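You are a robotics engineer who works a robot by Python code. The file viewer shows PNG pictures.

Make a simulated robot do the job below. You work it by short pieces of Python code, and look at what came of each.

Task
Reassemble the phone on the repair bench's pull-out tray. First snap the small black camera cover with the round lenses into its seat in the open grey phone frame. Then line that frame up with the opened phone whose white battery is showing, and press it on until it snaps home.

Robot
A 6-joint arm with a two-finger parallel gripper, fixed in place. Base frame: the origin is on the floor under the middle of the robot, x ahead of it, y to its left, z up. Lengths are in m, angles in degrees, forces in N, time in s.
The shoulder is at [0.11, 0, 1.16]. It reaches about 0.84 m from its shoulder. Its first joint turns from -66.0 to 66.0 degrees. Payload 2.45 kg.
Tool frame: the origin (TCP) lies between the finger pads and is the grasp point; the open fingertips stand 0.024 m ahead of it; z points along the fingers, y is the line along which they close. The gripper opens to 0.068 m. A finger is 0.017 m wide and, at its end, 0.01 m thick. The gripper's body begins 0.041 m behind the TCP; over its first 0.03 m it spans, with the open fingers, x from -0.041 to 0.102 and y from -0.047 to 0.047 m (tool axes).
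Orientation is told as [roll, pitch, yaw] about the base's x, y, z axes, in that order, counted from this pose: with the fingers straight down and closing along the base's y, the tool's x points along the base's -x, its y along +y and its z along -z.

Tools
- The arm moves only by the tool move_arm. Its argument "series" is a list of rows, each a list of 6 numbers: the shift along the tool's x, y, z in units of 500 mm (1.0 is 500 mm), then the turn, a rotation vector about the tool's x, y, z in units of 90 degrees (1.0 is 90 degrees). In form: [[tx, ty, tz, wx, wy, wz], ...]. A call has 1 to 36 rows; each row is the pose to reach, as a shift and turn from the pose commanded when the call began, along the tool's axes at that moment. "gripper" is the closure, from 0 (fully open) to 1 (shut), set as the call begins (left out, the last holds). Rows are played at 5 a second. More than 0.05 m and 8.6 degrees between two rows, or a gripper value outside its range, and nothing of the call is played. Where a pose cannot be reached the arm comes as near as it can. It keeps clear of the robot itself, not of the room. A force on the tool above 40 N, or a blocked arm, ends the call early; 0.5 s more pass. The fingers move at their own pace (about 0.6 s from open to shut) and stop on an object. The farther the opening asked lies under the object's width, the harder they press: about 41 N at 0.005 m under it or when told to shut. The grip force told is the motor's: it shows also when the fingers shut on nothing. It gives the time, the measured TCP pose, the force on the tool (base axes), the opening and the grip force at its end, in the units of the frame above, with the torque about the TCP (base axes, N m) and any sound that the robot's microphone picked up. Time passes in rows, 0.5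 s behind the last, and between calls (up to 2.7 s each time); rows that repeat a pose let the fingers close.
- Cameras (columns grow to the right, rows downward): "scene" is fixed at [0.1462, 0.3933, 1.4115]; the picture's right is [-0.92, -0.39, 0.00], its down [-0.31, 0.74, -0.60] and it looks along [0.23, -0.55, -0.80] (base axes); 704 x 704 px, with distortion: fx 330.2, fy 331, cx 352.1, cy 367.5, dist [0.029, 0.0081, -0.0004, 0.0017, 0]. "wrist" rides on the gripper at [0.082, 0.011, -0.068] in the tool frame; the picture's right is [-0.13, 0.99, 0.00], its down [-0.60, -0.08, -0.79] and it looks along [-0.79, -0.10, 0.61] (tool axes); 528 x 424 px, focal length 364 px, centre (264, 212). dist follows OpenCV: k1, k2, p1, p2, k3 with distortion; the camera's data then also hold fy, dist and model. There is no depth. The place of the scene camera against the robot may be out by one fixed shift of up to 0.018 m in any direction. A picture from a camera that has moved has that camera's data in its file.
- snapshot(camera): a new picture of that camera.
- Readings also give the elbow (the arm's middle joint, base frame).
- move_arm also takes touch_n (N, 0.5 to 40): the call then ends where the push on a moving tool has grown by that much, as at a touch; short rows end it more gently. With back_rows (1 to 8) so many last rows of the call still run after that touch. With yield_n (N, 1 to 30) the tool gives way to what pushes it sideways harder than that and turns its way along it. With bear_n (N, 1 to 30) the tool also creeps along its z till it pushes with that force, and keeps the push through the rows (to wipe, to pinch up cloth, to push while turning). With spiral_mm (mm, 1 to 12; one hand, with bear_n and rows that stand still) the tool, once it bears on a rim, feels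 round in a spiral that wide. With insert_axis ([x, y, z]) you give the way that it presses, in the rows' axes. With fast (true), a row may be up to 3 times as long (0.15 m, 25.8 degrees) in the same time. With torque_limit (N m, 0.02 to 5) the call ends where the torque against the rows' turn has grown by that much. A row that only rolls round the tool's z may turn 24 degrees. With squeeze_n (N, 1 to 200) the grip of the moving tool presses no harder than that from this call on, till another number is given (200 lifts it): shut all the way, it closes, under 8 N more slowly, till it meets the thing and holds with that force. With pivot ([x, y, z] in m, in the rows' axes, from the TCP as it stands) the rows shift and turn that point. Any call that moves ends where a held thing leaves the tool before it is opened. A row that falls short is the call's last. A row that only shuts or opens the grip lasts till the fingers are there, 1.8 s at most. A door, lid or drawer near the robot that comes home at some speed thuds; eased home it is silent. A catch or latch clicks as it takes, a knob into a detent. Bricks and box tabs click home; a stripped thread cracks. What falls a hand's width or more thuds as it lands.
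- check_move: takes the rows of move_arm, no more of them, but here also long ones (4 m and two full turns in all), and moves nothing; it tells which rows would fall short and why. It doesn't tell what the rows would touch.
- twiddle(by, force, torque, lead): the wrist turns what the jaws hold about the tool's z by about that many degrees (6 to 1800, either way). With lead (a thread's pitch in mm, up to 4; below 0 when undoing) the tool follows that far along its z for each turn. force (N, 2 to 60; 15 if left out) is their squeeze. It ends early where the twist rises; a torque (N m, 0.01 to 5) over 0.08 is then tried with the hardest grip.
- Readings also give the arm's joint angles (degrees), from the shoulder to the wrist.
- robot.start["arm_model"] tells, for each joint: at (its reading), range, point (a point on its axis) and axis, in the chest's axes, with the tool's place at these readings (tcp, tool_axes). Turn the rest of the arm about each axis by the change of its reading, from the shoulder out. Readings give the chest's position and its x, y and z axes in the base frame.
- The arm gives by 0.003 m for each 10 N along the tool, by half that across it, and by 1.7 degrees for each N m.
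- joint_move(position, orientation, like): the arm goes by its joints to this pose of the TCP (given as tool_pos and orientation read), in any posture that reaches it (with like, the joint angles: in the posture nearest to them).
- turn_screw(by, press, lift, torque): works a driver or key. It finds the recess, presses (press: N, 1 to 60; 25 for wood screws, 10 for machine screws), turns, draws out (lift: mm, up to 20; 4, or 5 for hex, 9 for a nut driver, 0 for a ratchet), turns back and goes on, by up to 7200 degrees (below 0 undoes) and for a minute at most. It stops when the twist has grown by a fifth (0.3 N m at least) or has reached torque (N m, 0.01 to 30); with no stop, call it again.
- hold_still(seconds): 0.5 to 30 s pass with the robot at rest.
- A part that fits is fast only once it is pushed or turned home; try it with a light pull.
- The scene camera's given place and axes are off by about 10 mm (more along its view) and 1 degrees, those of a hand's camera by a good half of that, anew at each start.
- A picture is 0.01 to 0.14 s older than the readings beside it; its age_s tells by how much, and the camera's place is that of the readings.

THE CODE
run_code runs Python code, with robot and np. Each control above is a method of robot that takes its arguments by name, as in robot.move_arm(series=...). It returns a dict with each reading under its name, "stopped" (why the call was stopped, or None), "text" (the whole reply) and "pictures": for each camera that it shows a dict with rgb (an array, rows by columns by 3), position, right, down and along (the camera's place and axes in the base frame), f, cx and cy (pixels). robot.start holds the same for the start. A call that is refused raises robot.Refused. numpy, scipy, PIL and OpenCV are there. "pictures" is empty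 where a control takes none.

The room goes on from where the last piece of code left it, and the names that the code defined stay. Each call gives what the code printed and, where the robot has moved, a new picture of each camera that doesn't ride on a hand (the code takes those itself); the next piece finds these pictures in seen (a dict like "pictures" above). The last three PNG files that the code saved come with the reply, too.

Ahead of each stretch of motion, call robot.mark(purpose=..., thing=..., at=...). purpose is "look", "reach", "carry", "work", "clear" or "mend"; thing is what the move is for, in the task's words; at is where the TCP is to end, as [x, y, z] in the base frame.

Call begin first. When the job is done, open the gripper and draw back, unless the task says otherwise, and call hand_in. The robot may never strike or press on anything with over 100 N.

Request:
begin()

```text
The code runs in /workdir/runs/start0.
t: 0.0
tool_pos: [0.4097, 0.0382, 0.9041]
orientation: [-0.1, 0.0, 0.1]
contact_force: [-0.2, 0.0, -0.1]
ft_torque: [-0.03, 0.0, -0.01]
finger_gap: 0.0676
grasp_force: 0.0
joint angles: [-7.1, 32.9, 0.0, 133.8, 0.0, 13.3, 7.1]
elbow: [0.3059, 0.0234, 1.411]
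chest position: [0.1101, -0.0009, 1.1596]
chest axes: [[1.0, 0.0, 0.0], [0.0, 1.0, 0.0], [0.0, 0.0, 1.0]]
at 0 s; pictures: scene
```

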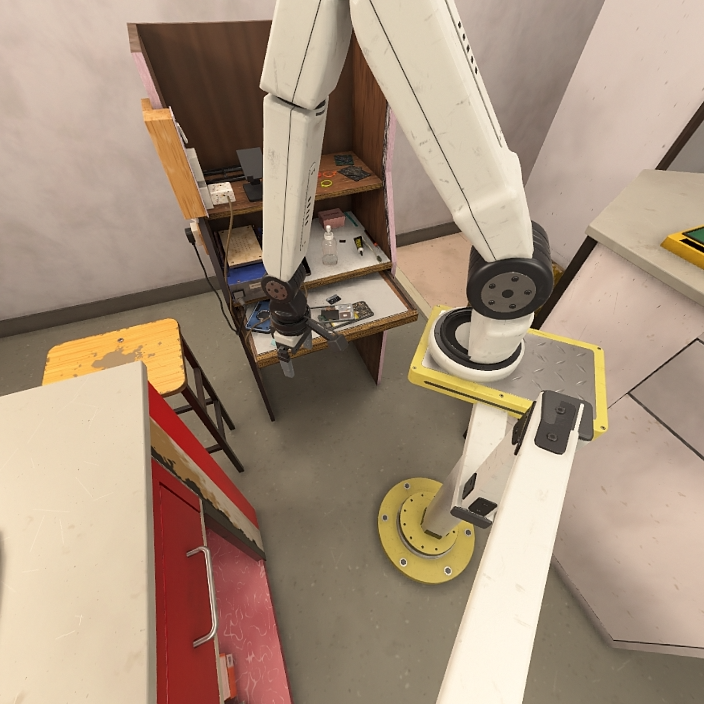

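```python
from PIL import Image
import cv2
print(robot.start.keys())
print(robot.start['arm_model'])
s=robot.start['pictures']['scene']
print({k:v for k,v in s.items() if k!='rgb'})
im=Image.fromarray(s['rgb']).crop((220,190,440,390)).resize((1320,1200),Image.LANCZOS); im.save('a.png')
r=robot.snapshot(camera='wrist')
w=r['pictures']['wrist']
print({k:v for k,v in w.items() if k!='rgb'})
Image.fromarray(w['rgb']).resize((1056,848),Image.LANCZOS).save('b.png')
```

```text
dict_keys(['stopped', 'text', 't', 'tool_pos', 'orientation', 'contact_force', 'ft_torque', 'finger_gap', 'grasp_force', 'joint angles', 'elbow', 'chest position', 'chest axes', 'pictures', 'arm_model'])
{'at': [-7.12, 32.93, 0.0, 133.77, 0.02, 13.3, 7.1], 'range': [[-64.0, 64.0], [-18.0, 155.0], [0.0, 0.0], [2.0, 147.0], [-164.0, 164.0], [-115.0, 115.0], [-172.0, 172.0]], 'point': [[0.0, 0.0, -0.118], [0.0, 0.0, 0.0], [0.0513, 0.0064, 0.0798], [0.1948, 0.0243, 0.2503], [0.2475, 0.0309, 0.15], [0.3008, 0.0376, -0.0771], [0.3008, 0.0376, -0.1431]], 'axis': [[0.0, 0.0, -1.0], [-0.124, 0.9923, 0.0], [0.0, 0.0, 0.0], [-0.124, 0.9923, 0.0], [0.2282, 0.0285, -0.9732], [-0.1237, 0.9923, 0.0001], [0.0, 0.0001, -1.0]], 'slides': [False, False, False, False, False, False, False], 'tcp': [0.3008, 0.0376, -0.2541], 'tool_axes': [[-1.0, 0.0, 0.0], [0.0, 1.0, 0.0001], [0.0, 0.0001, -1.0]]}
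{'position': array([0.1462, 0.3933, 1.4115]), 'right': array([-0.9229, -0.3852,  0.    ]), 'down': array([-0.3081,  0.7382, -0.6001]), 'along': array([ 0.2311, -0.5538, -0.7999]), 'f': 330.2, 'cx': 352.1, 'cy': 367.5, 'fy': 331.0, 'dist': array([ 0.029 ,  0.0081, -0.0004,  0.0017,  0.    ]), 'model': 'radial', 'age_s': 0.032}
{'position': array([0.3297, 0.0486, 0.9733]), 'right': array([0.1296, 0.9915, 0.0018]), 'down': array([ 0.6022, -0.0802,  0.7944]), 'along': array([ 0.7877, -0.1019, -0.6075]), 'f': 363.6, 'cx': 264.0, 'cy': 212.0, 'age_s': 0.023}
at 0 s; pictures: a.png, b.png
```

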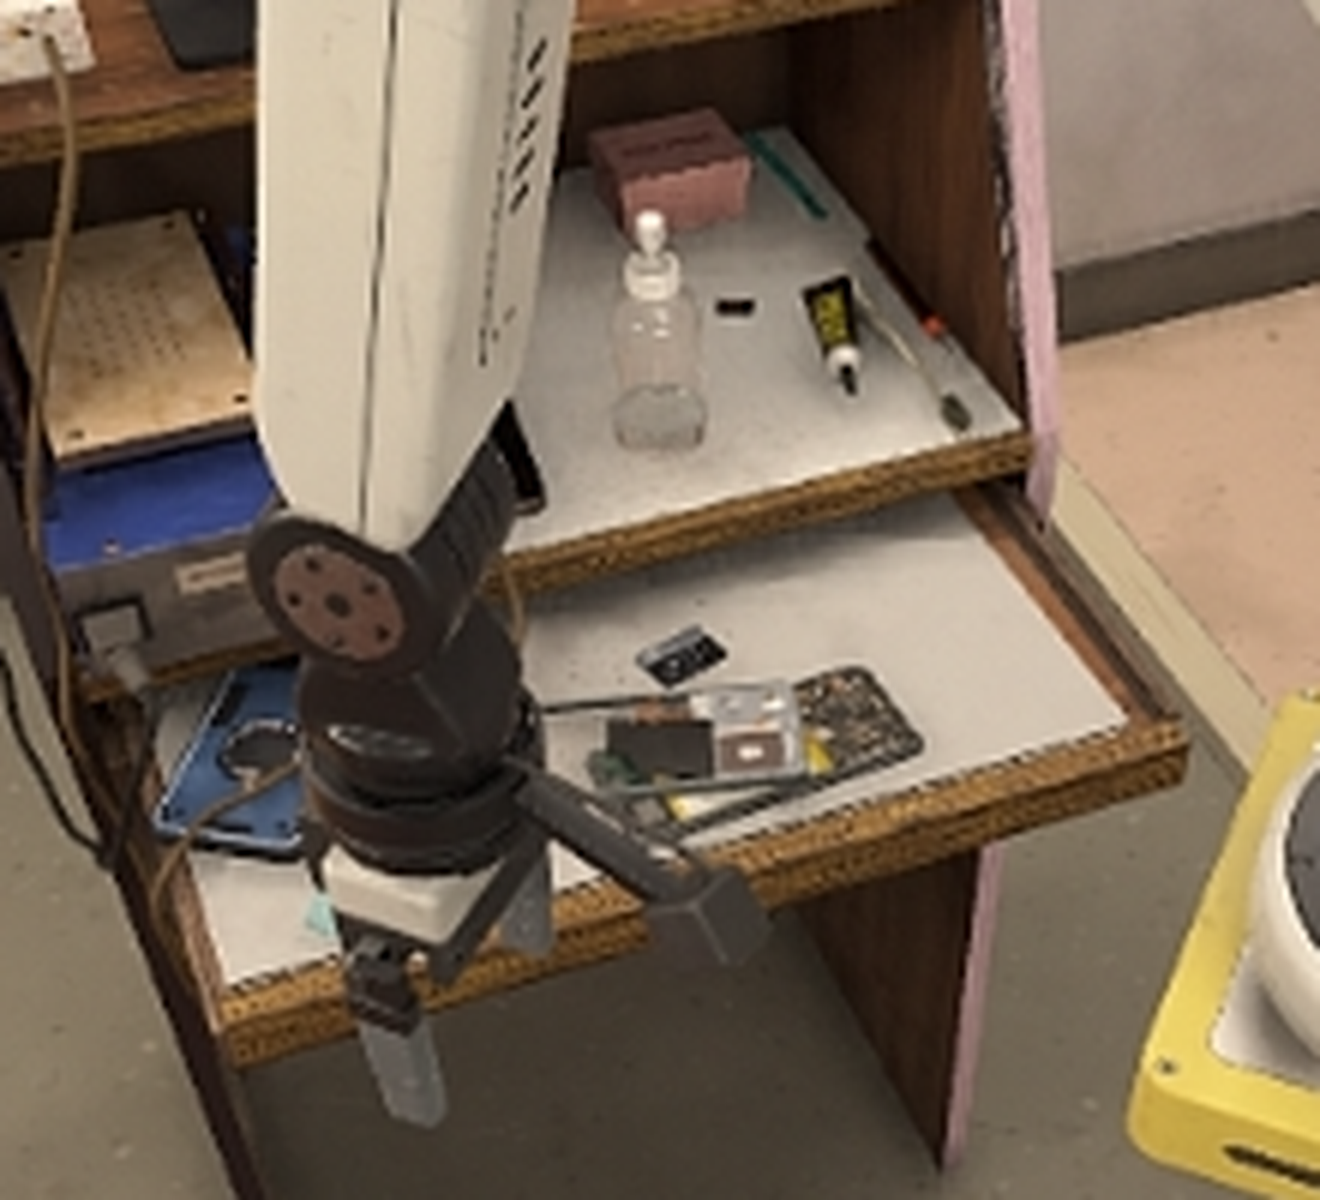

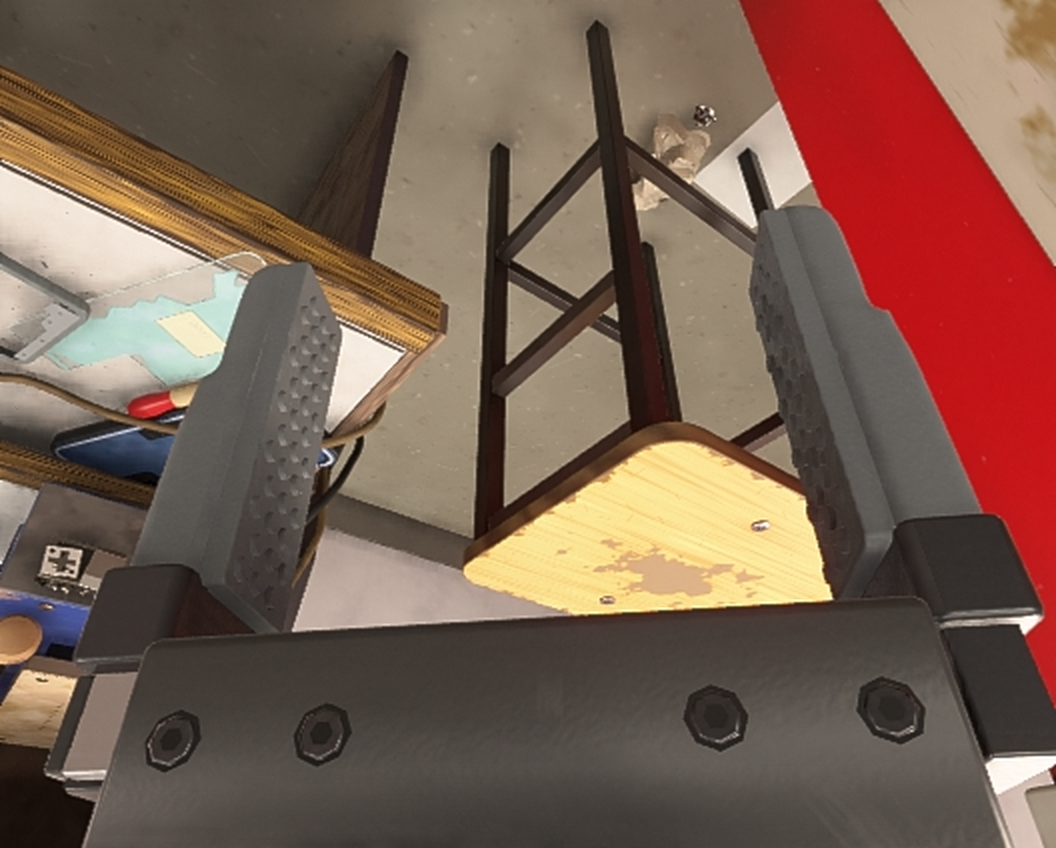

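```python
from scipy.spatial.transform import Rotation as Rot
def ray(c,u,v):
    if 'dist' in c and c.get('dist') is not None:
        K=np.array([[c['f'],0,c['cx']],[0,c.get('fy',c['f']),c['cy']],[0,0,1]])
        x,y=cv2.undistortPoints(np.array([[[u,v]]],float),K,np.array(c['dist'],float))[0,0]
    else:
        x=(u-c['cx'])/c['f'];y=(v-c['cy'])/c['f']
    d=x*np.array(c['right'])+y*np.array(c['down'])+np.array(c['along'])
    return np.array(c['position'],float),d/np.linalg.norm(d)
def onz(c,u,v,z):
    o,d=ray(c,u,v); return o+d*(z-o[2])/d[2]
def tri(*obs):
    A=np.zeros((3,3));b=np.zeros(3);rs=[]
    for c,u,v in obs:
        o,d=ray(c,u,v);M=np.eye(3)-np.outer(d,d);A+=M;b+=M@o;rs.append((o,M))
    p=np.linalg.solve(A,b)
    return p,[float(np.linalg.norm(M@(p-o))) for o,M in rs]
def proj(c,P):
    P=np.atleast_2d(P)-np.array(c['position'])
    x=P@c['right'];y=P@c['down'];z=P@c['along']
    x=x/z;y=y/z
    if c.get('dist') is not None:
        k1,k2,p1,p2,k3=c['dist'];r2=x*x+y*y;k=1+k1*r2+k2*r2**2+k3*r2**3
        x,y=x*k+2*p1*x*y+p2*(r2+2*x*x),y*k+p1*(r2+2*y*y)+2*p2*x*y
    return np.stack([c['cx']+c['f']*x,c['cy']+c.get('fy',c['f'])*y],-1)
s0=s;w0=w
print(tri((s0,220+228/6,190+990/6),(w0,405/2,351/2)))
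print(tri((s0,220+220/6,190+1025/6),(w0,445/2,333/2)))
for z in (0.70,0.72,0.74):
  print(z)
  for n,(u,v) in dict(cover=(682,657),FL=(228,990),FR=(1128,720),BR=(950,495),fr1=(795,680),fr2=(805,778),ph1=(865,665),ph2=(928,750)).items():
    print(n,onz(s0,220+u/6,190+v/6,z).round(3))
```

```text
(array([ 0.62975748, -0.05981439,  0.67496342]), [0.005655078046043866, 0.005655078046043798])
(array([ 0.61713066, -0.03468942,  0.67881436]), [0.002720418983722816, 0.002720418983722893])
0.7
cover [ 0.51  -0.326  0.7  ]
FL [ 0.609 -0.039  0.7  ]
FR [ 0.278 -0.37   0.7  ]
BR [ 0.425 -0.508  0.7  ]
fr1 [ 0.448 -0.332  0.7  ]
fr2 [ 0.415 -0.268  0.7  ]
ph1 [ 0.418 -0.357  0.7  ]
ph2 [ 0.365 -0.31   0.7  ]
0.72
cover [ 0.5   -0.305  0.72 ]
FL [ 0.596 -0.027  0.72 ]
FR [ 0.274 -0.349  0.72 ]
BR [ 0.417 -0.482  0.72 ]
fr1 [ 0.439 -0.312  0.72 ]
fr2 [ 0.408 -0.249  0.72 ]
ph1 [ 0.41  -0.336  0.72 ]
ph2 [ 0.359 -0.291  0.72 ]
0.74
cover [ 0.489 -0.285  0.74 ]
FL [ 0.583 -0.014  0.74 ]
FR [ 0.27  -0.327  0.74 ]
BR [ 0.409 -0.457  0.74 ]
fr1 [ 0.431 -0.291  0.74 ]
fr2 [ 0.4   -0.231  0.74 ]
ph1 [ 0.403 -0.315  0.74 ]
ph2 [ 0.353 -0.271  0.74 ]
at 0 s; pictures: none, as the robot has not moved
```

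```python
R0=np.diag([-1.,1.,-1.])
def Rof(rpy): return Rot.from_euler('xyz',rpy,degrees=True).as_matrix()@R0
def rpyof(R): return Rot.from_matrix(R@R0.T).as_euler('xyz',degrees=True)
cmd={'p':np.array(robot.start['tool_pos'],float),'R':Rof([0,0,0])}
last=robot.start
def rows_for(poses):
    p0,Rc=cmd['p'],cmd['R']
    return [list(Rc.T@(p-p0)/0.5)+list(Rot.from_matrix(Rc.T@R).as_rotvec(degrees=True)/90) for p,R in poses]
def path(way,step=0.025,astep=6,ease=True,nmin=2):
    # way: list of (p,R); rounded corners, eased ends
    pts=[(cmd['p'],cmd['R'])]+[(np.array(p,float),R) for p,R in way]
    L=[0]
    for a,b in zip(pts,pts[1:]):
        L.append(L[-1]+max(np.linalg.norm(b[0]-a[0])/step,np.degrees(Rot.from_matrix(a[1].T@b[1]).magnitude())/astep,1e-6))
    n=max(nmin,int(np.ceil(L[-1]*(1.3 if ease else 1))))
    out=[]
    for i in range(1,n+1):
        t=i/n
        if ease: t=0.5*t+0.5*(0.5-0.5*np.cos(np.pi*t))
        l=min(t*L[-1],L[-1]);k=min(np.searchsorted(L,l,side='right')-1,len(pts)-2);f=(l-L[k])/(L[k+1]-L[k])
        a,b=pts[k],pts[k+1]
        out.append((a[0]+(b[0]-a[0])*f,a[1]@Rot.from_rotvec(Rot.from_matrix(a[1].T@b[1]).as_rotvec()*f).as_matrix()))
    return out
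def play(poses,**kw):
    global last
    r=robot.move_arm(series=[[float(x) for x in q] for q in rows_for(poses)],**kw);last=r
    if r['stopped'] or any(k in kw for k in('bear_n','yield_n')):
        cmd['p']=np.array(r['tool_pos'],float);cmd['R']=Rof(r['orientation'])
    else: cmd['p'],cmd['R']=poses[-1]
    print(r['text']);print('cmd',cmd['p'].round(4),rpyof(cmd['R']).round(1))
    return r
def go(p,rpy,step=0.025,astep=6,**kw): return play(path([(p,Rof(rpy))],step,astep),**kw)
W={}
def snap(name,save='w.png',k=2.5):
    c=robot.snapshot(camera='wrist')['pictures']['wrist'];W[name]=c
    c['tp']=np.array(last['tool_pos']);c['to']=np.array(last['orientation']);c['cp']=cmd['p'].copy();c['cR']=cmd['R'].copy()
    if save: Image.fromarray(c['rgb']).resize((int(528*k),int(424*k)),Image.LANCZOS).save(save)
    return c
T=[0.405,-0.225,0.80]
ps=path([(T,Rof([0,12,-45]))],0.03)
print(robot.check_move(series=rows_for(ps))['text'])
robot.mark(purpose='reach',thing='small black camera cover',at=T)
play(ps);snap('a')
```

```text
every row is in reach
t: 3.0
tool_pos: [0.4044, -0.2273, 0.8014]
orientation: [0.2, 12.1, -44.8]
contact_force: [-0.6, -0.1, -1.2]
ft_torque: [0.0, 0.0, -0.02]
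finger_gap: 0.0676
grasp_force: 0.1
joint angles: [38.2, 59.2, 0.0, 104.8, 3.3, 27.8, 3.5]
elbow: [0.337, -0.1762, 1.298]
joints allow a turn about the tool's z of: [170.0, -170.0]
chest position: [0.1101, -0.0009, 1.1596]
chest axes: [[1.0, 0.0, 0.0], [0.0, 1.0, 0.0], [0.0, 0.0, 1.0]]
cmd [ 0.405 -0.225  0.8  ] [  0.  12. -45.]
at 3 s; pictures: scene, w.png
```

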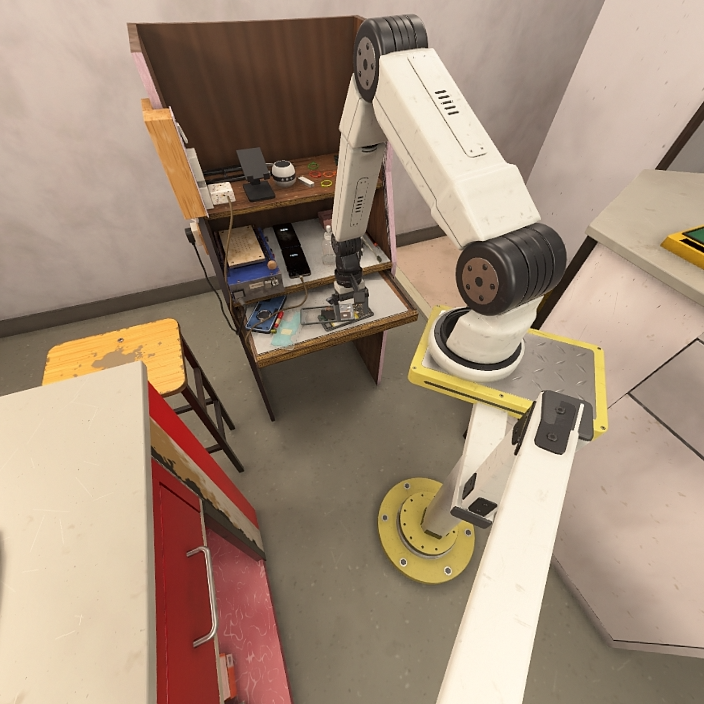

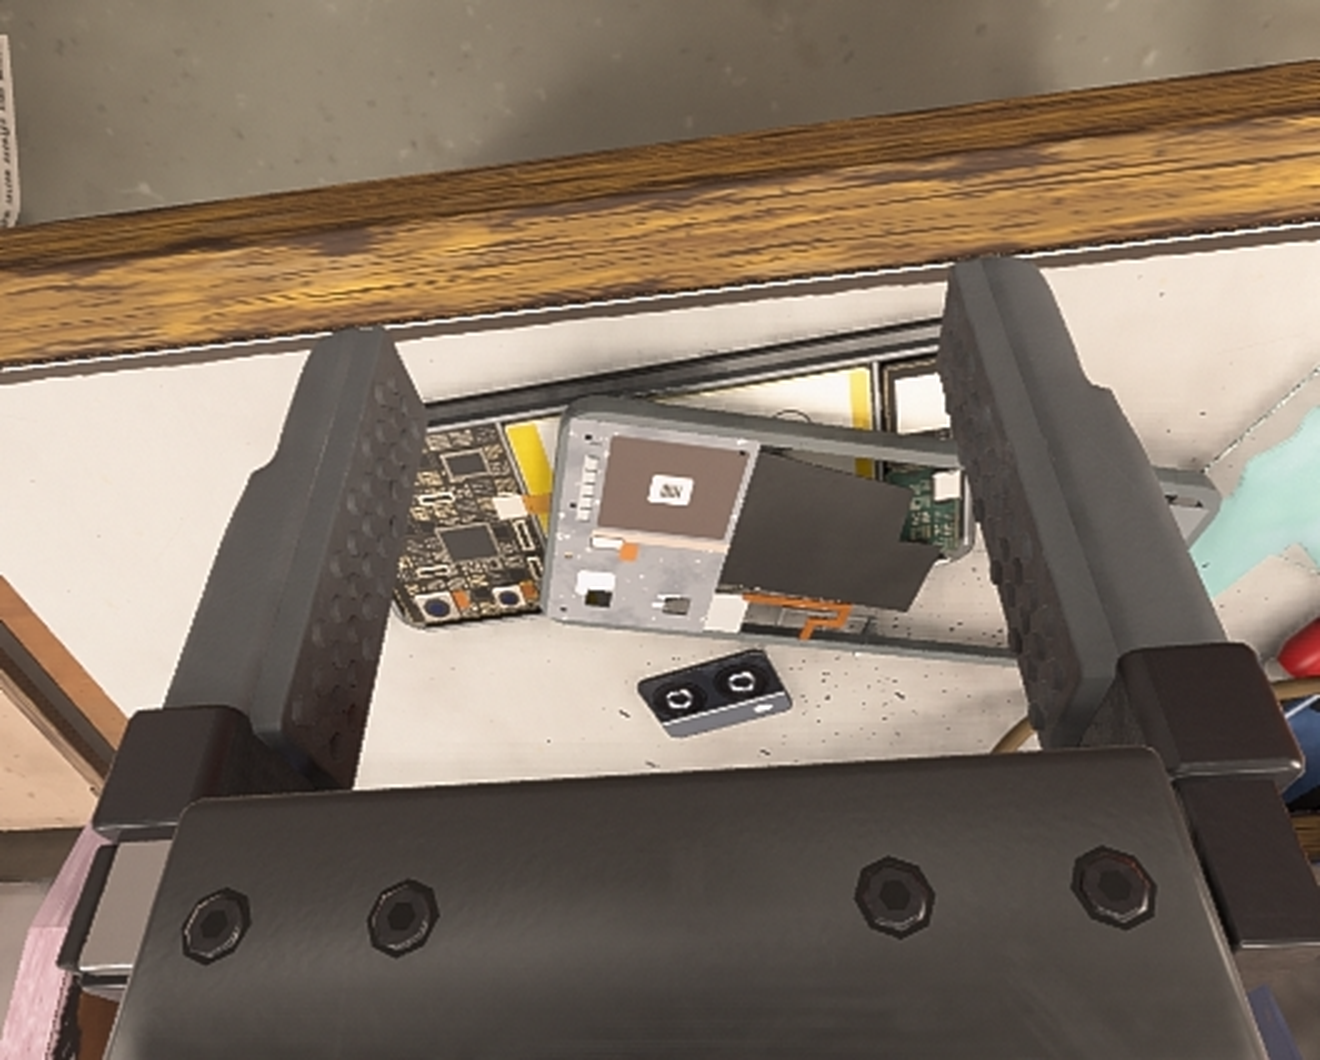

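```python
s1=seen['scene']
def crop(c,box,k,fn,rot=False):
    im=Image.fromarray(c['rgb']).crop(box);im=im.resize((int(im.width*k),int(im.height*k)),Image.BICUBIC)
    if rot: im=im.rotate(180)
    im.save(fn)
# bench coords: u = to the right (seen from the robot), v = inward
EV=np.array([1,-1,0])/2**.5;EU=np.array([-1,-1,0])/2**.5;EZ=np.array([0,0,1.])
def B(u,v,z): return u*EU+v*EV+z*EZ
def toB(p): p=np.array(p);return np.stack([p@EU,p@EV,p@EZ],-1)
def ortho(c,z,u0,u1,v0,v1,res=0.00025,fn=None,grid=0.01):
    us=np.arange(u0,u1,res);vs=np.arange(v1,v0,-res)
    U,V=np.meshgrid(us,vs)
    Z=z(U,V) if callable(z) else np.full_like(U,z)
    P=U[...,None]*EU+V[...,None]*EV+Z[...,None]*EZ
    px=proj(c,P.reshape(-1,3)).reshape(*U.shape,2).astype(np.float32)
    im=cv2.remap(np.ascontiguousarray(c['rgb']),px[...,0]-.5,px[...,1]-.5,cv2.INTER_CUBIC)
    if grid:
        for g in np.arange(np.ceil(u0/grid),u1/grid):
            x=int(round((g*grid-u0)/res));cv2.line(im,(x,0),(x,8),(255,0,0),1);cv2.putText(im,'%d'%round(g*grid*1000),(x-12,20),0,0.35,(255,0,0),1)
            for h in np.arange(np.ceil(v0/grid),v1/grid):
                y=int(round((v1-h*grid)/res));cv2.circle(im,(x,y),1,(255,0,0),-1)
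        for h in np.arange(np.ceil(v0/grid),v1/grid):
            y=int(round((v1-h*grid)/res));cv2.putText(im,'%d'%round(h*grid*1000),(2,y+4),0,0.35,(255,0,0),1)
    if fn: Image.fromarray(im).save(fn)
    return im
a=W['a']
for o in [((s0,220+682/6,190+657/6),(a,715/2.5,692/2.5)),((s0,220+750/6,190+750/6),(a,671/2.5,490/2.5)),((s0,220+818/6,190+755/6),(a,530/2.5,455/2.5))]:
    p,e=tri(*o);print(p.round(4),toB(p).round(4),e)
crop(a,(150,115,410,305),5.5,'a.png',True)
crop(s1,(230,210,430,380),6.5,'b.png')
ortho(a,0.685,-0.22,0.02,0.44,0.66,0.0002,'c.png')
```

```text
[ 0.5179 -0.3433  0.6914] [-0.1235  0.609   0.6914] [0.006500596537136429, 0.0065005965371364]
[ 0.4657 -0.3067  0.6691] [-0.1125  0.5462  0.6691] [0.0035153627956893917, 0.003515362795689631]
[ 0.4396 -0.3475  0.6351] [-0.0651  0.5566  0.6351] [0.0005346755837597848, 0.0005346755837597905]
at 3 s; pictures: a.png, b.png, c.png
```

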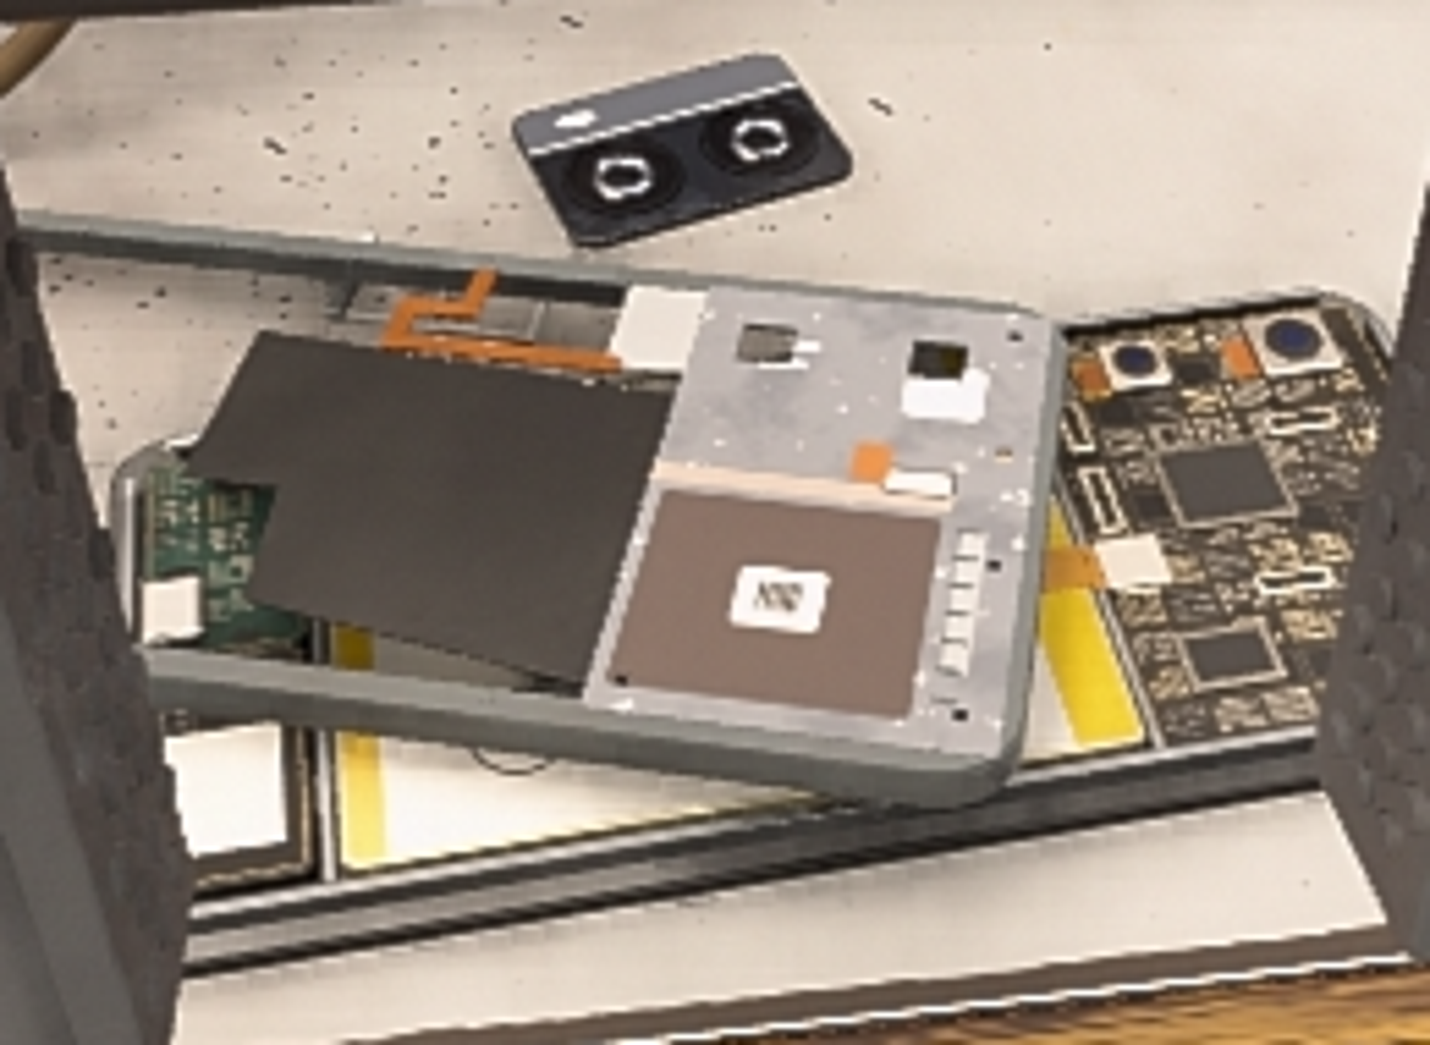

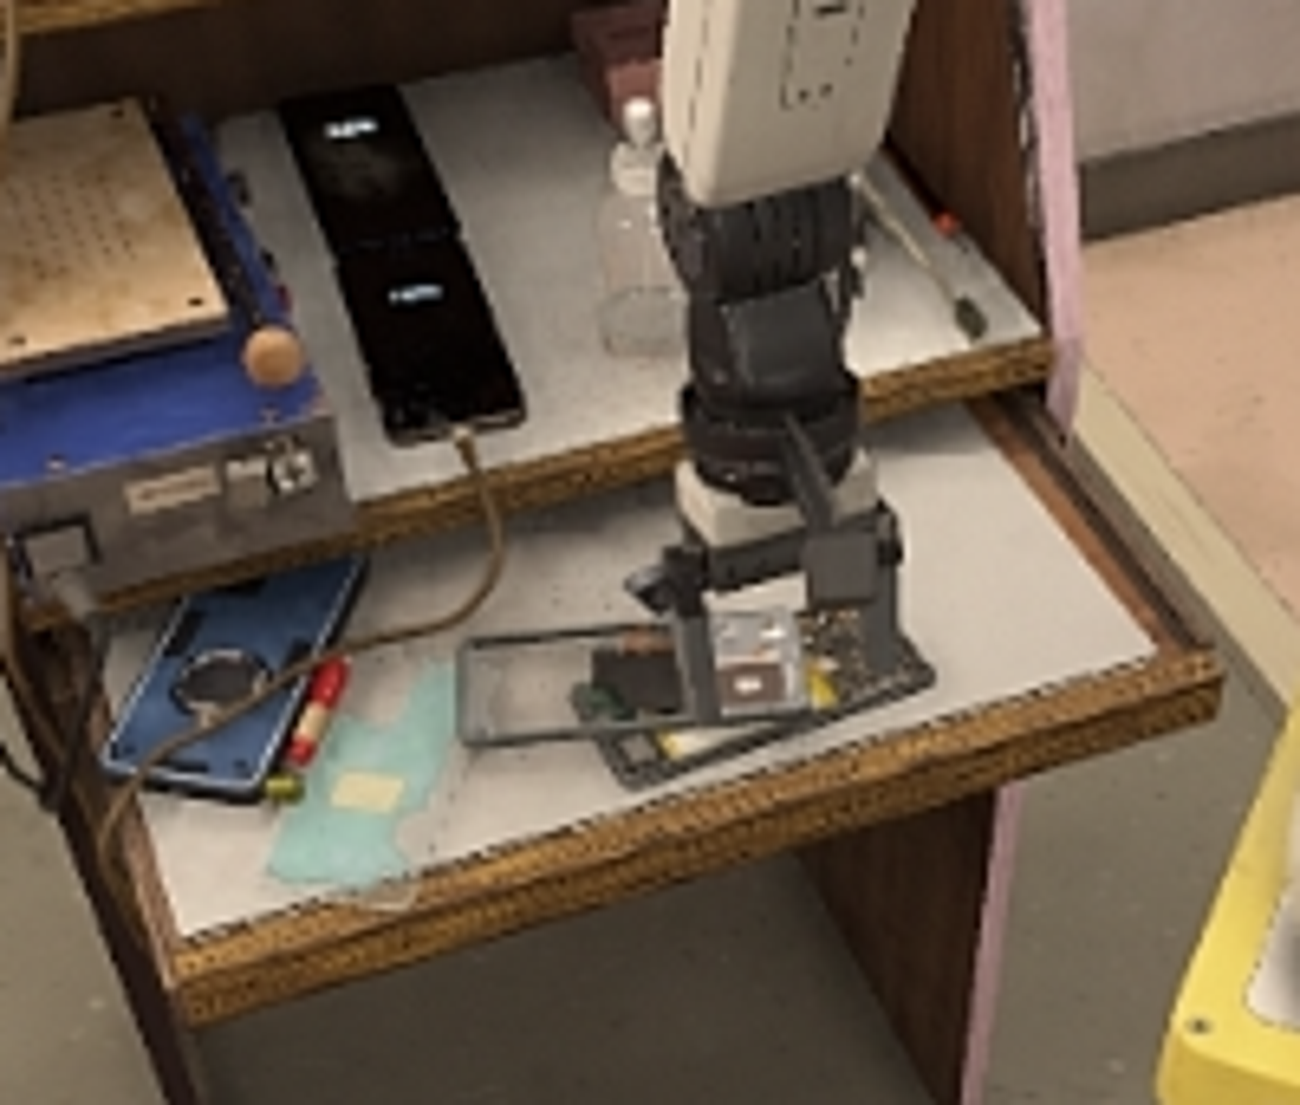

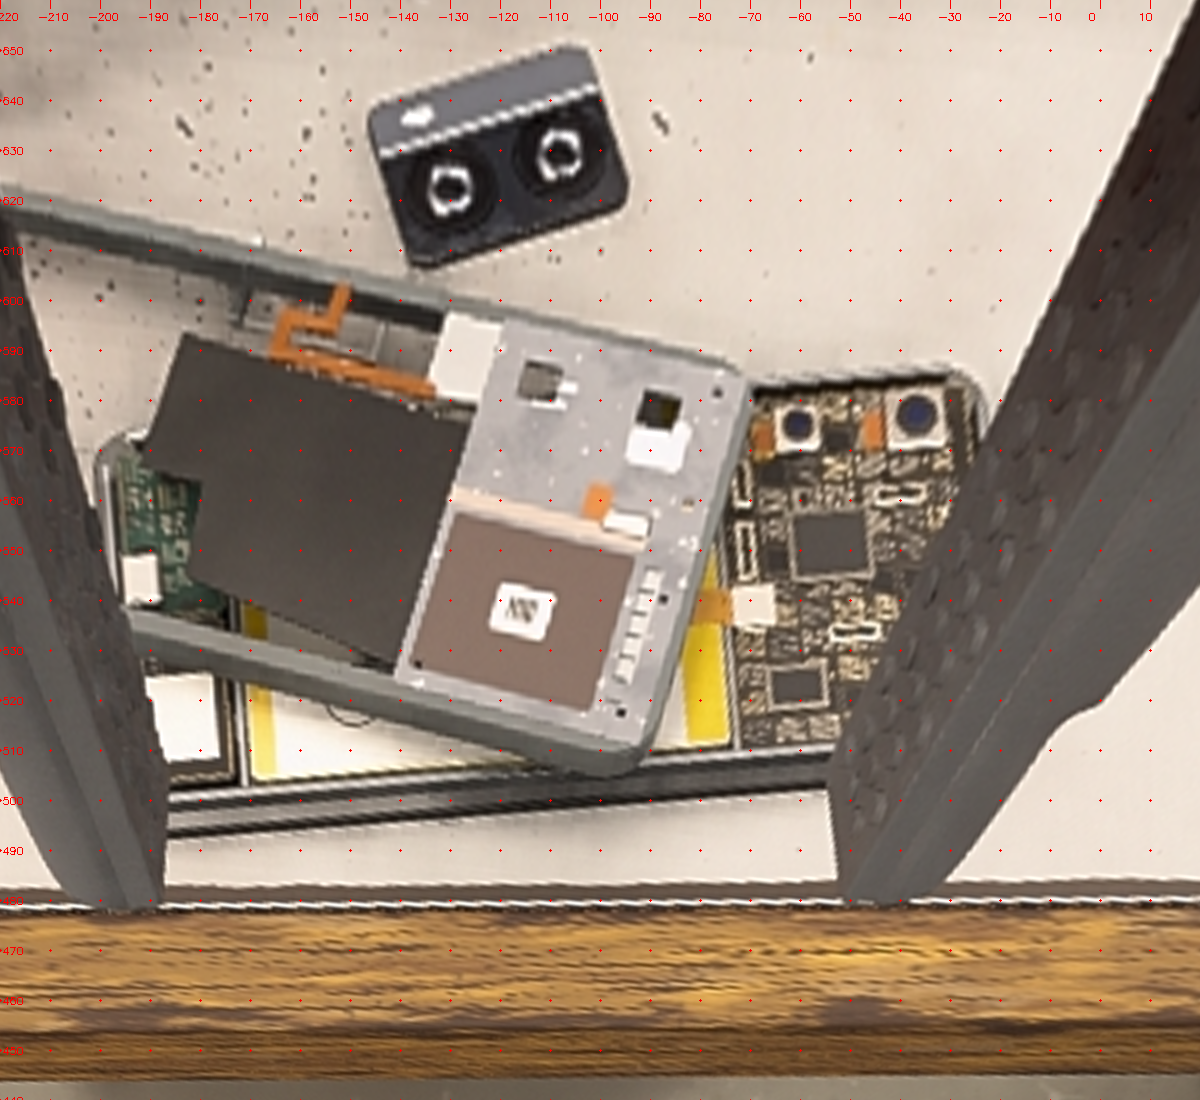

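```python
for z in (0.68,0.69,0.70):
    print(z,'trayFR',toB(onz(s0,220+1183/6,190+720/6,z)).round(3),'trayFL',toB(onz(s0,220+220/6,190+1025/6,z)).round(3),'wrist front',toB(onz(a,660/2.5,195/2.5,z)).round(3))
for z in (0.74,0.76,0.78,0.80):
    print(z,'desk R',toB(onz(s0,220+1028/6,190+432/6,z)).round(3),'desk mid',toB(onz(s1,230+360/6.5,210+503/6.5,z)).round(3),'w0',toB(onz(w0,5/2,482/2,z)).round(3),'bottle',toB(onz(s0,220+660/6,190+420/6,z)).round(3))
for z in (0.95,1.0,1.05):
    print(z,'shelf',toB(onz(s1,384,184,z)).round(3),toB(onz(s1,210,212,z)).round(3))
crop(s0,(260,280,360,390),11,'a.png')
```

```text
0.68 trayFR [0.105 0.465 0.68 ] trayFL [-0.412  0.456  0.68 ] wrist front [-0.123  0.457  0.68 ]
0.69 trayFR [0.098 0.456 0.69 ] trayFL [-0.411  0.448  0.69 ] wrist front [-0.123  0.453  0.69 ]
0.7 trayFR [0.091 0.447 0.7  ] trayFL [-0.411  0.439  0.7  ] wrist front [-0.124  0.45   0.7  ]
0.74 desk R [0.097 0.646 0.74 ] desk mid [-0.264  0.656  0.74 ] w0 [-0.244  0.672  0.74 ] bottle [-0.088  0.734  0.74 ]
0.76 desk R [0.082 0.622 0.76 ] desk mid [-0.267  0.631  0.76 ] w0 [-0.246  0.631  0.76 ] bottle [-0.097  0.707  0.76 ]
0.78 desk R [0.068 0.597 0.78 ] desk mid [-0.271  0.607  0.78 ] w0 [-0.248  0.591  0.78 ] bottle [-0.105  0.68   0.78 ]
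0.8 desk R [0.054 0.573 0.8  ] desk mid [-0.274  0.582  0.8  ] w0 [-0.25  0.55  0.8 ] bottle [-0.114  0.653  0.8  ]
0.95 shelf [0.092 0.732 0.95 ] [-0.403  0.764  0.95 ]
1.0 shelf [0.041 0.634 1.   ] [-0.401  0.662  1.   ]
1.05 shelf [-0.011  0.535  1.05 ] [-0.399  0.561  1.05 ]
at 3 s; pictures: a.png
```

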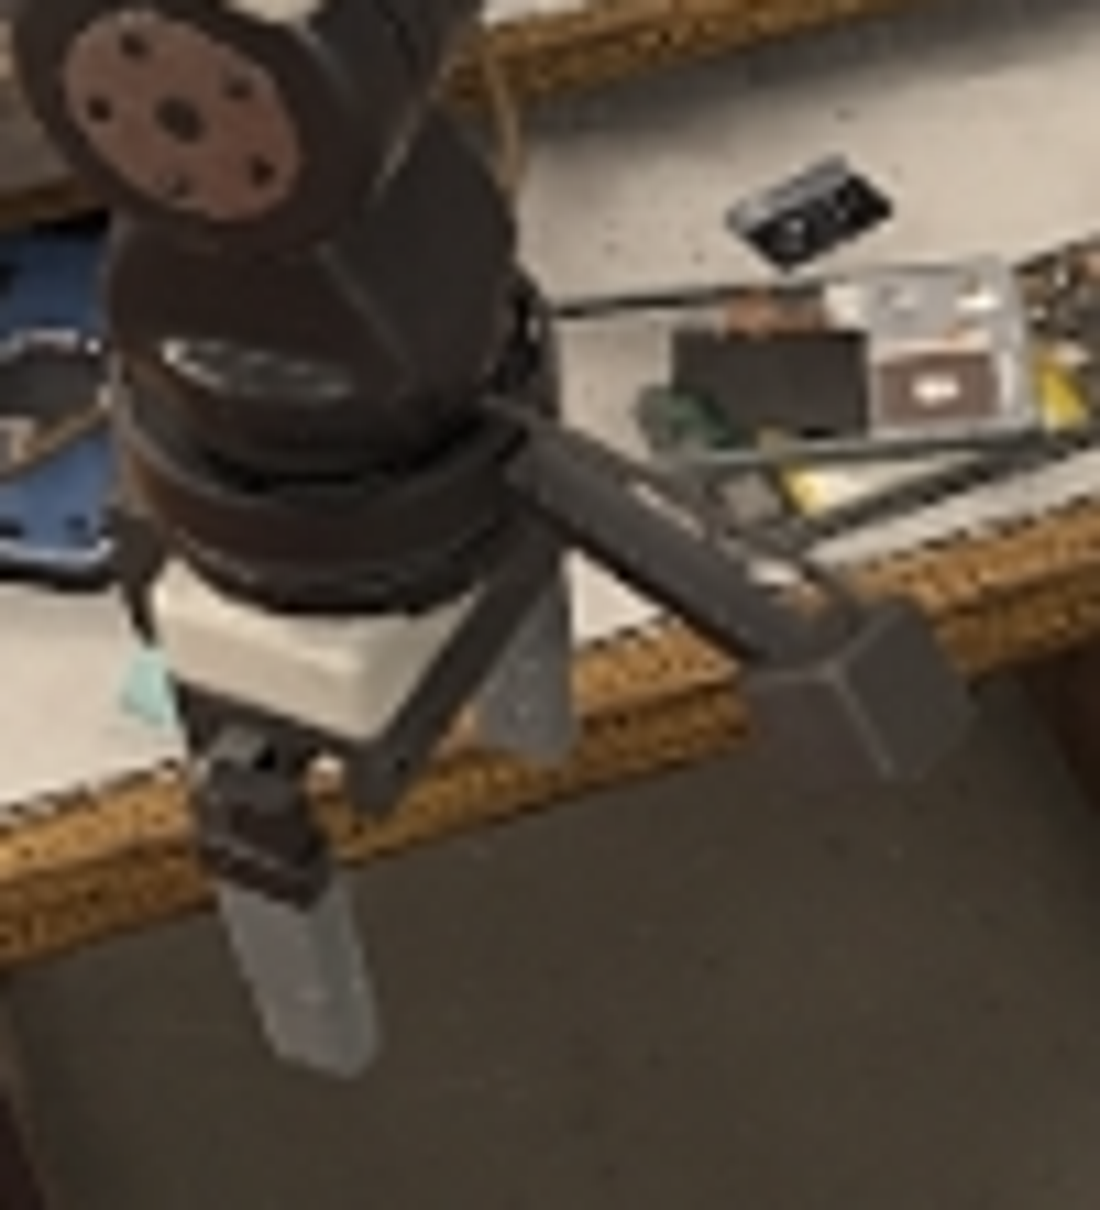

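```python
T=B(-0.12,0.535,0.785)
robot.mark(purpose='reach',thing='small black camera cover',at=[float(x) for x in T])
go(T,[0,0,-72]);b=snap('b')
```

```text
t: 4.8
tool_pos: [0.4643, -0.2946, 0.7865]
orientation: [0.0, 0.0, -72.0]
contact_force: [-0.7, 0.0, 0.3]
ft_torque: [-0.01, 0.03, 0.02]
finger_gap: 0.0676
grasp_force: 0.1
joint angles: [39.8, 65.1, 0.0, 91.7, 0.1, 23.3, 32.1]
elbow: [0.3369, -0.1947, 1.267]
joints allow a turn about the tool's z of: [140.0, -200.0]
chest position: [0.1101, -0.0009, 1.1596]
chest axes: [[1.0, 0.0, 0.0], [0.0, 1.0, 0.0], [0.0, 0.0, 1.0]]
cmd [ 0.4632 -0.2934  0.785 ] [  0.   0. -72.]
at 5 s; pictures: scene, w.png
```

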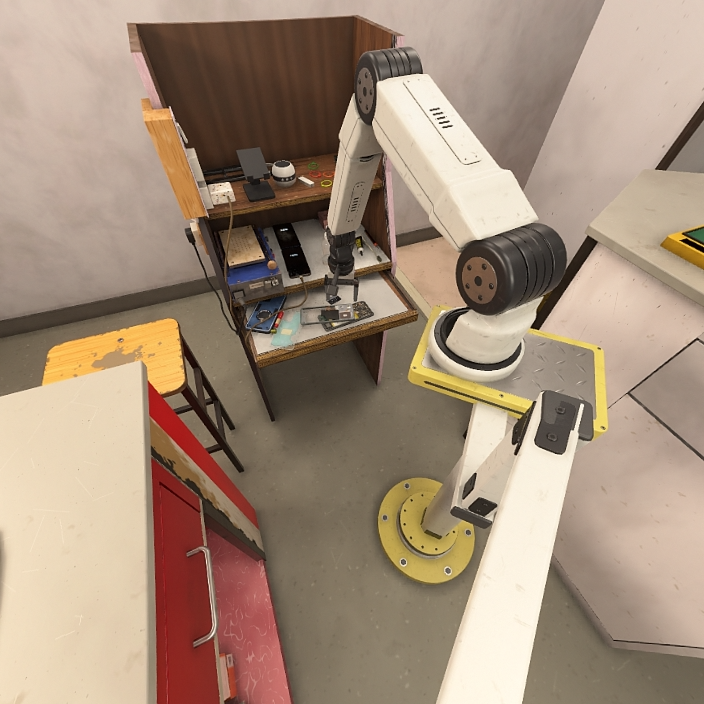

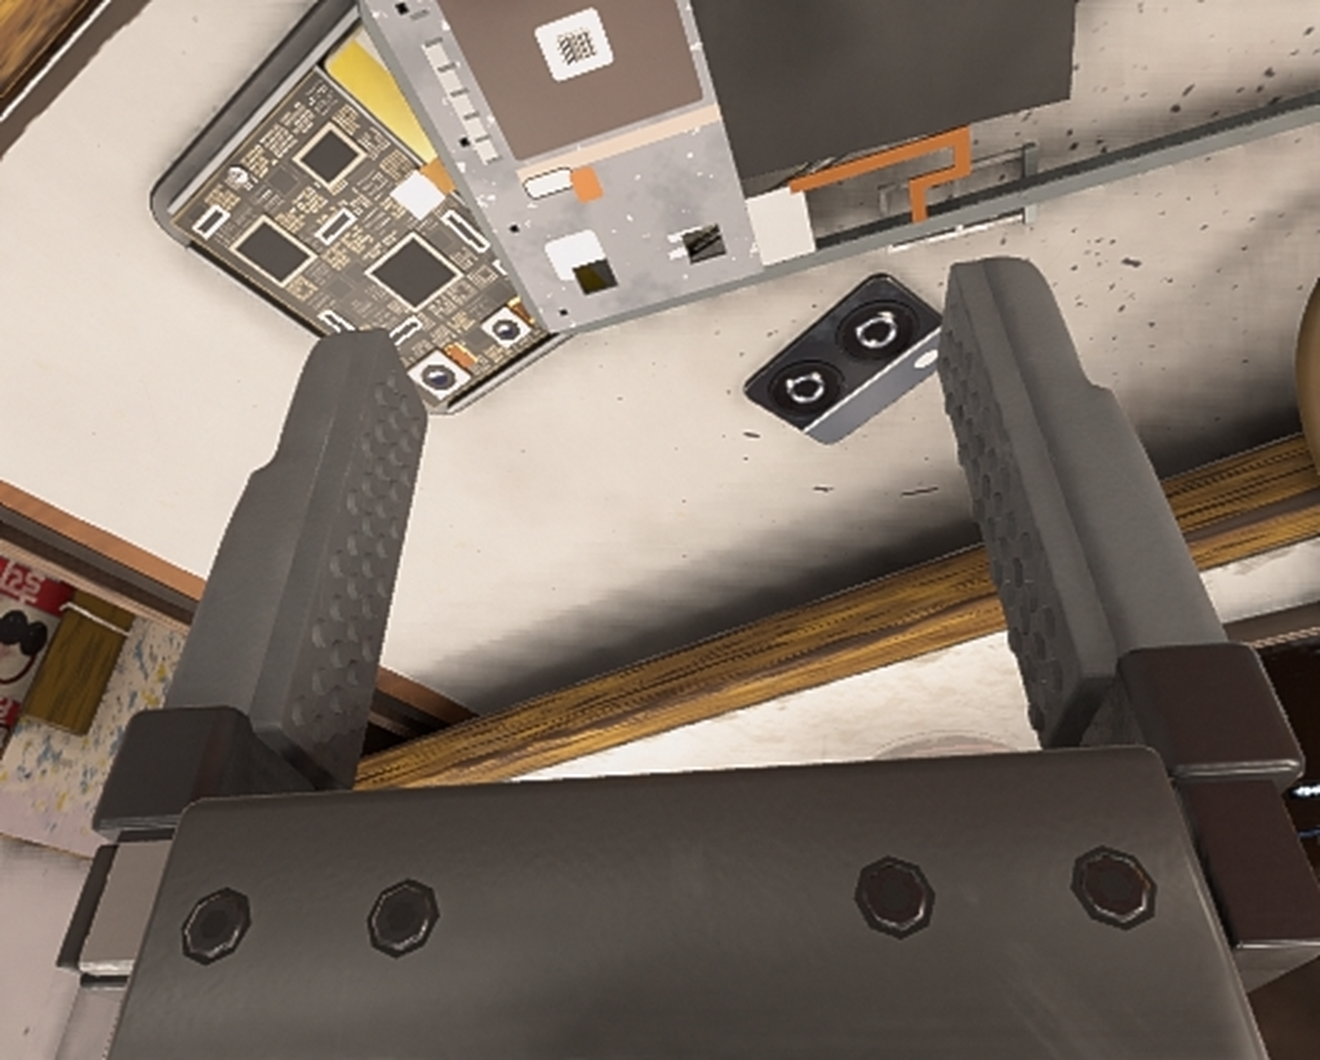

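```python
obs={'QR':{'a':(671,490),'b':(574,45)},
'scr1':{'a':(563,609),'b':(563.5,312.5)},
'scr2':{'a':(573,505),'b':(464,142)},
'holeR':{'a':(598,598),'b':(594,276)},
'holeL':{'a':(676,606),'b':(704,243)},
'orange':{'a':(628,552),'b':(586,185)},
'lensR':{'a':(679.5,699),'b':(805,388)},
'lensL':{'a':(741,682),'b':(876,331)},
'flash':{'a':(763,708),'b':(927,359)},
'pcam1':{'a':(436,607),'b':(438,377)},
'pcam2':{'a':(510,597),'b':(506,329)},
'chip':{'a':(468,542),'b':(414,272)},
'chip2':{'a':(465,463),'b':(330,157)},
'speck':{'a':(624,714),'b':(752,435)},
'speck2':{'a':(900,696),'b':(1130,262)},
}
for n,o in obs.items():
    p,e=tri(*[(W[k],u/2.5,v/2.5) for k,(u,v) in o.items()]);print(n,(toB(p)*1000).round(1),np.round(e,4))
for z in (0.74,0.75,0.76,0.77,0.78):
    print(z,[toB(onz(b,u/2.5,v/2.5,z)).round(3) for u,v in [(420,775),(990,590),(1300,475)]])
```

```text
QR [-119.8  514.3  713.9] [0.0013 0.0013]
scr1 [-85.2 554.1 711.1] [0.0012 0.0012]
scr2 [-95.6 516.1 714.1] [0.0012 0.0012]
holeR [-95.7 550.4 711.6] [0.0013 0.0013]
holeL [-116.2  556.7  710.4] [0.0014 0.0014]
orange [-106.3  534.3  712.1] [0.0013 0.0013]
lensR [-111.   609.9  699.3] [0.0012 0.0012]
lensL [-131.3  603.9  699. ] [0.0014 0.0014]
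flash [-137.4  618.7  698.1] [0.0013 0.0013]
pcam1 [-47.4 556.  704.6] [0.0012 0.0012]
pcam2 [-69.4 554.1 705. ] [0.001 0.001]
chip [-62.5 534.1 703.1] [0.0013 0.0013]
chip2 [-68.7 508.2 703.6] [0.0012 0.0012]
speck [-91.3 620.1 695.8] [0.0012 0.0012]
speck2 [-180.9  615.8  699.2] [0.0013 0.0013]
0.74 [array([0.05 , 0.652, 0.74 ]), array([-0.132,  0.651,  0.74 ]), array([-0.194,  0.646,  0.74 ])]
0.75 [array([0.031, 0.636, 0.75 ]), array([-0.135,  0.635,  0.75 ]), array([-0.192,  0.63 ,  0.75 ])]
0.76 [array([0.012, 0.62 , 0.76 ]), array([-0.138,  0.619,  0.76 ]), array([-0.189,  0.614,  0.76 ])]
0.77 [array([-0.007,  0.604,  0.77 ]), array([-0.142,  0.603,  0.77 ]), array([-0.187,  0.599,  0.77 ])]
0.78 [array([-0.026,  0.588,  0.78 ]), array([-0.145,  0.587,  0.78 ]), array([-0.185,  0.583,  0.78 ])]
at 5 s; pictures: none, as the robot has not moved
```

```python
T=B(-0.135,0.555,0.775)
robot.mark(purpose='reach',thing='small black camera cover',at=[float(x) for x in T])
go(T,[0,0,-118],astep=7,gripper=0.38);c=snap('c')
```

```text
t: 7.0
tool_pos: [0.4893, -0.2984, 0.7761]
orientation: [-0.2, 0.0, -118.2]
contact_force: [0.1, 0.4, 0.6]
ft_torque: [0.03, -0.01, -0.01]
finger_gap: 0.0422
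grasp_force: 0.1
joint angles: [38.2, 68.6, 0.0, 85.2, 0.2, 26.4, 79.9]
elbow: [0.3521, -0.1874, 1.2461]
joints allow a turn about the tool's z of: [90.0, -250.0]
chest position: [0.1101, -0.0009, 1.1596]
chest axes: [[1.0, 0.0, 0.0], [0.0, 1.0, 0.0], [0.0, 0.0, 1.0]]
cmd [ 0.4879 -0.297   0.775 ] [   0.    0. -118.]
at 7 s; pictures: scene, w.png
```

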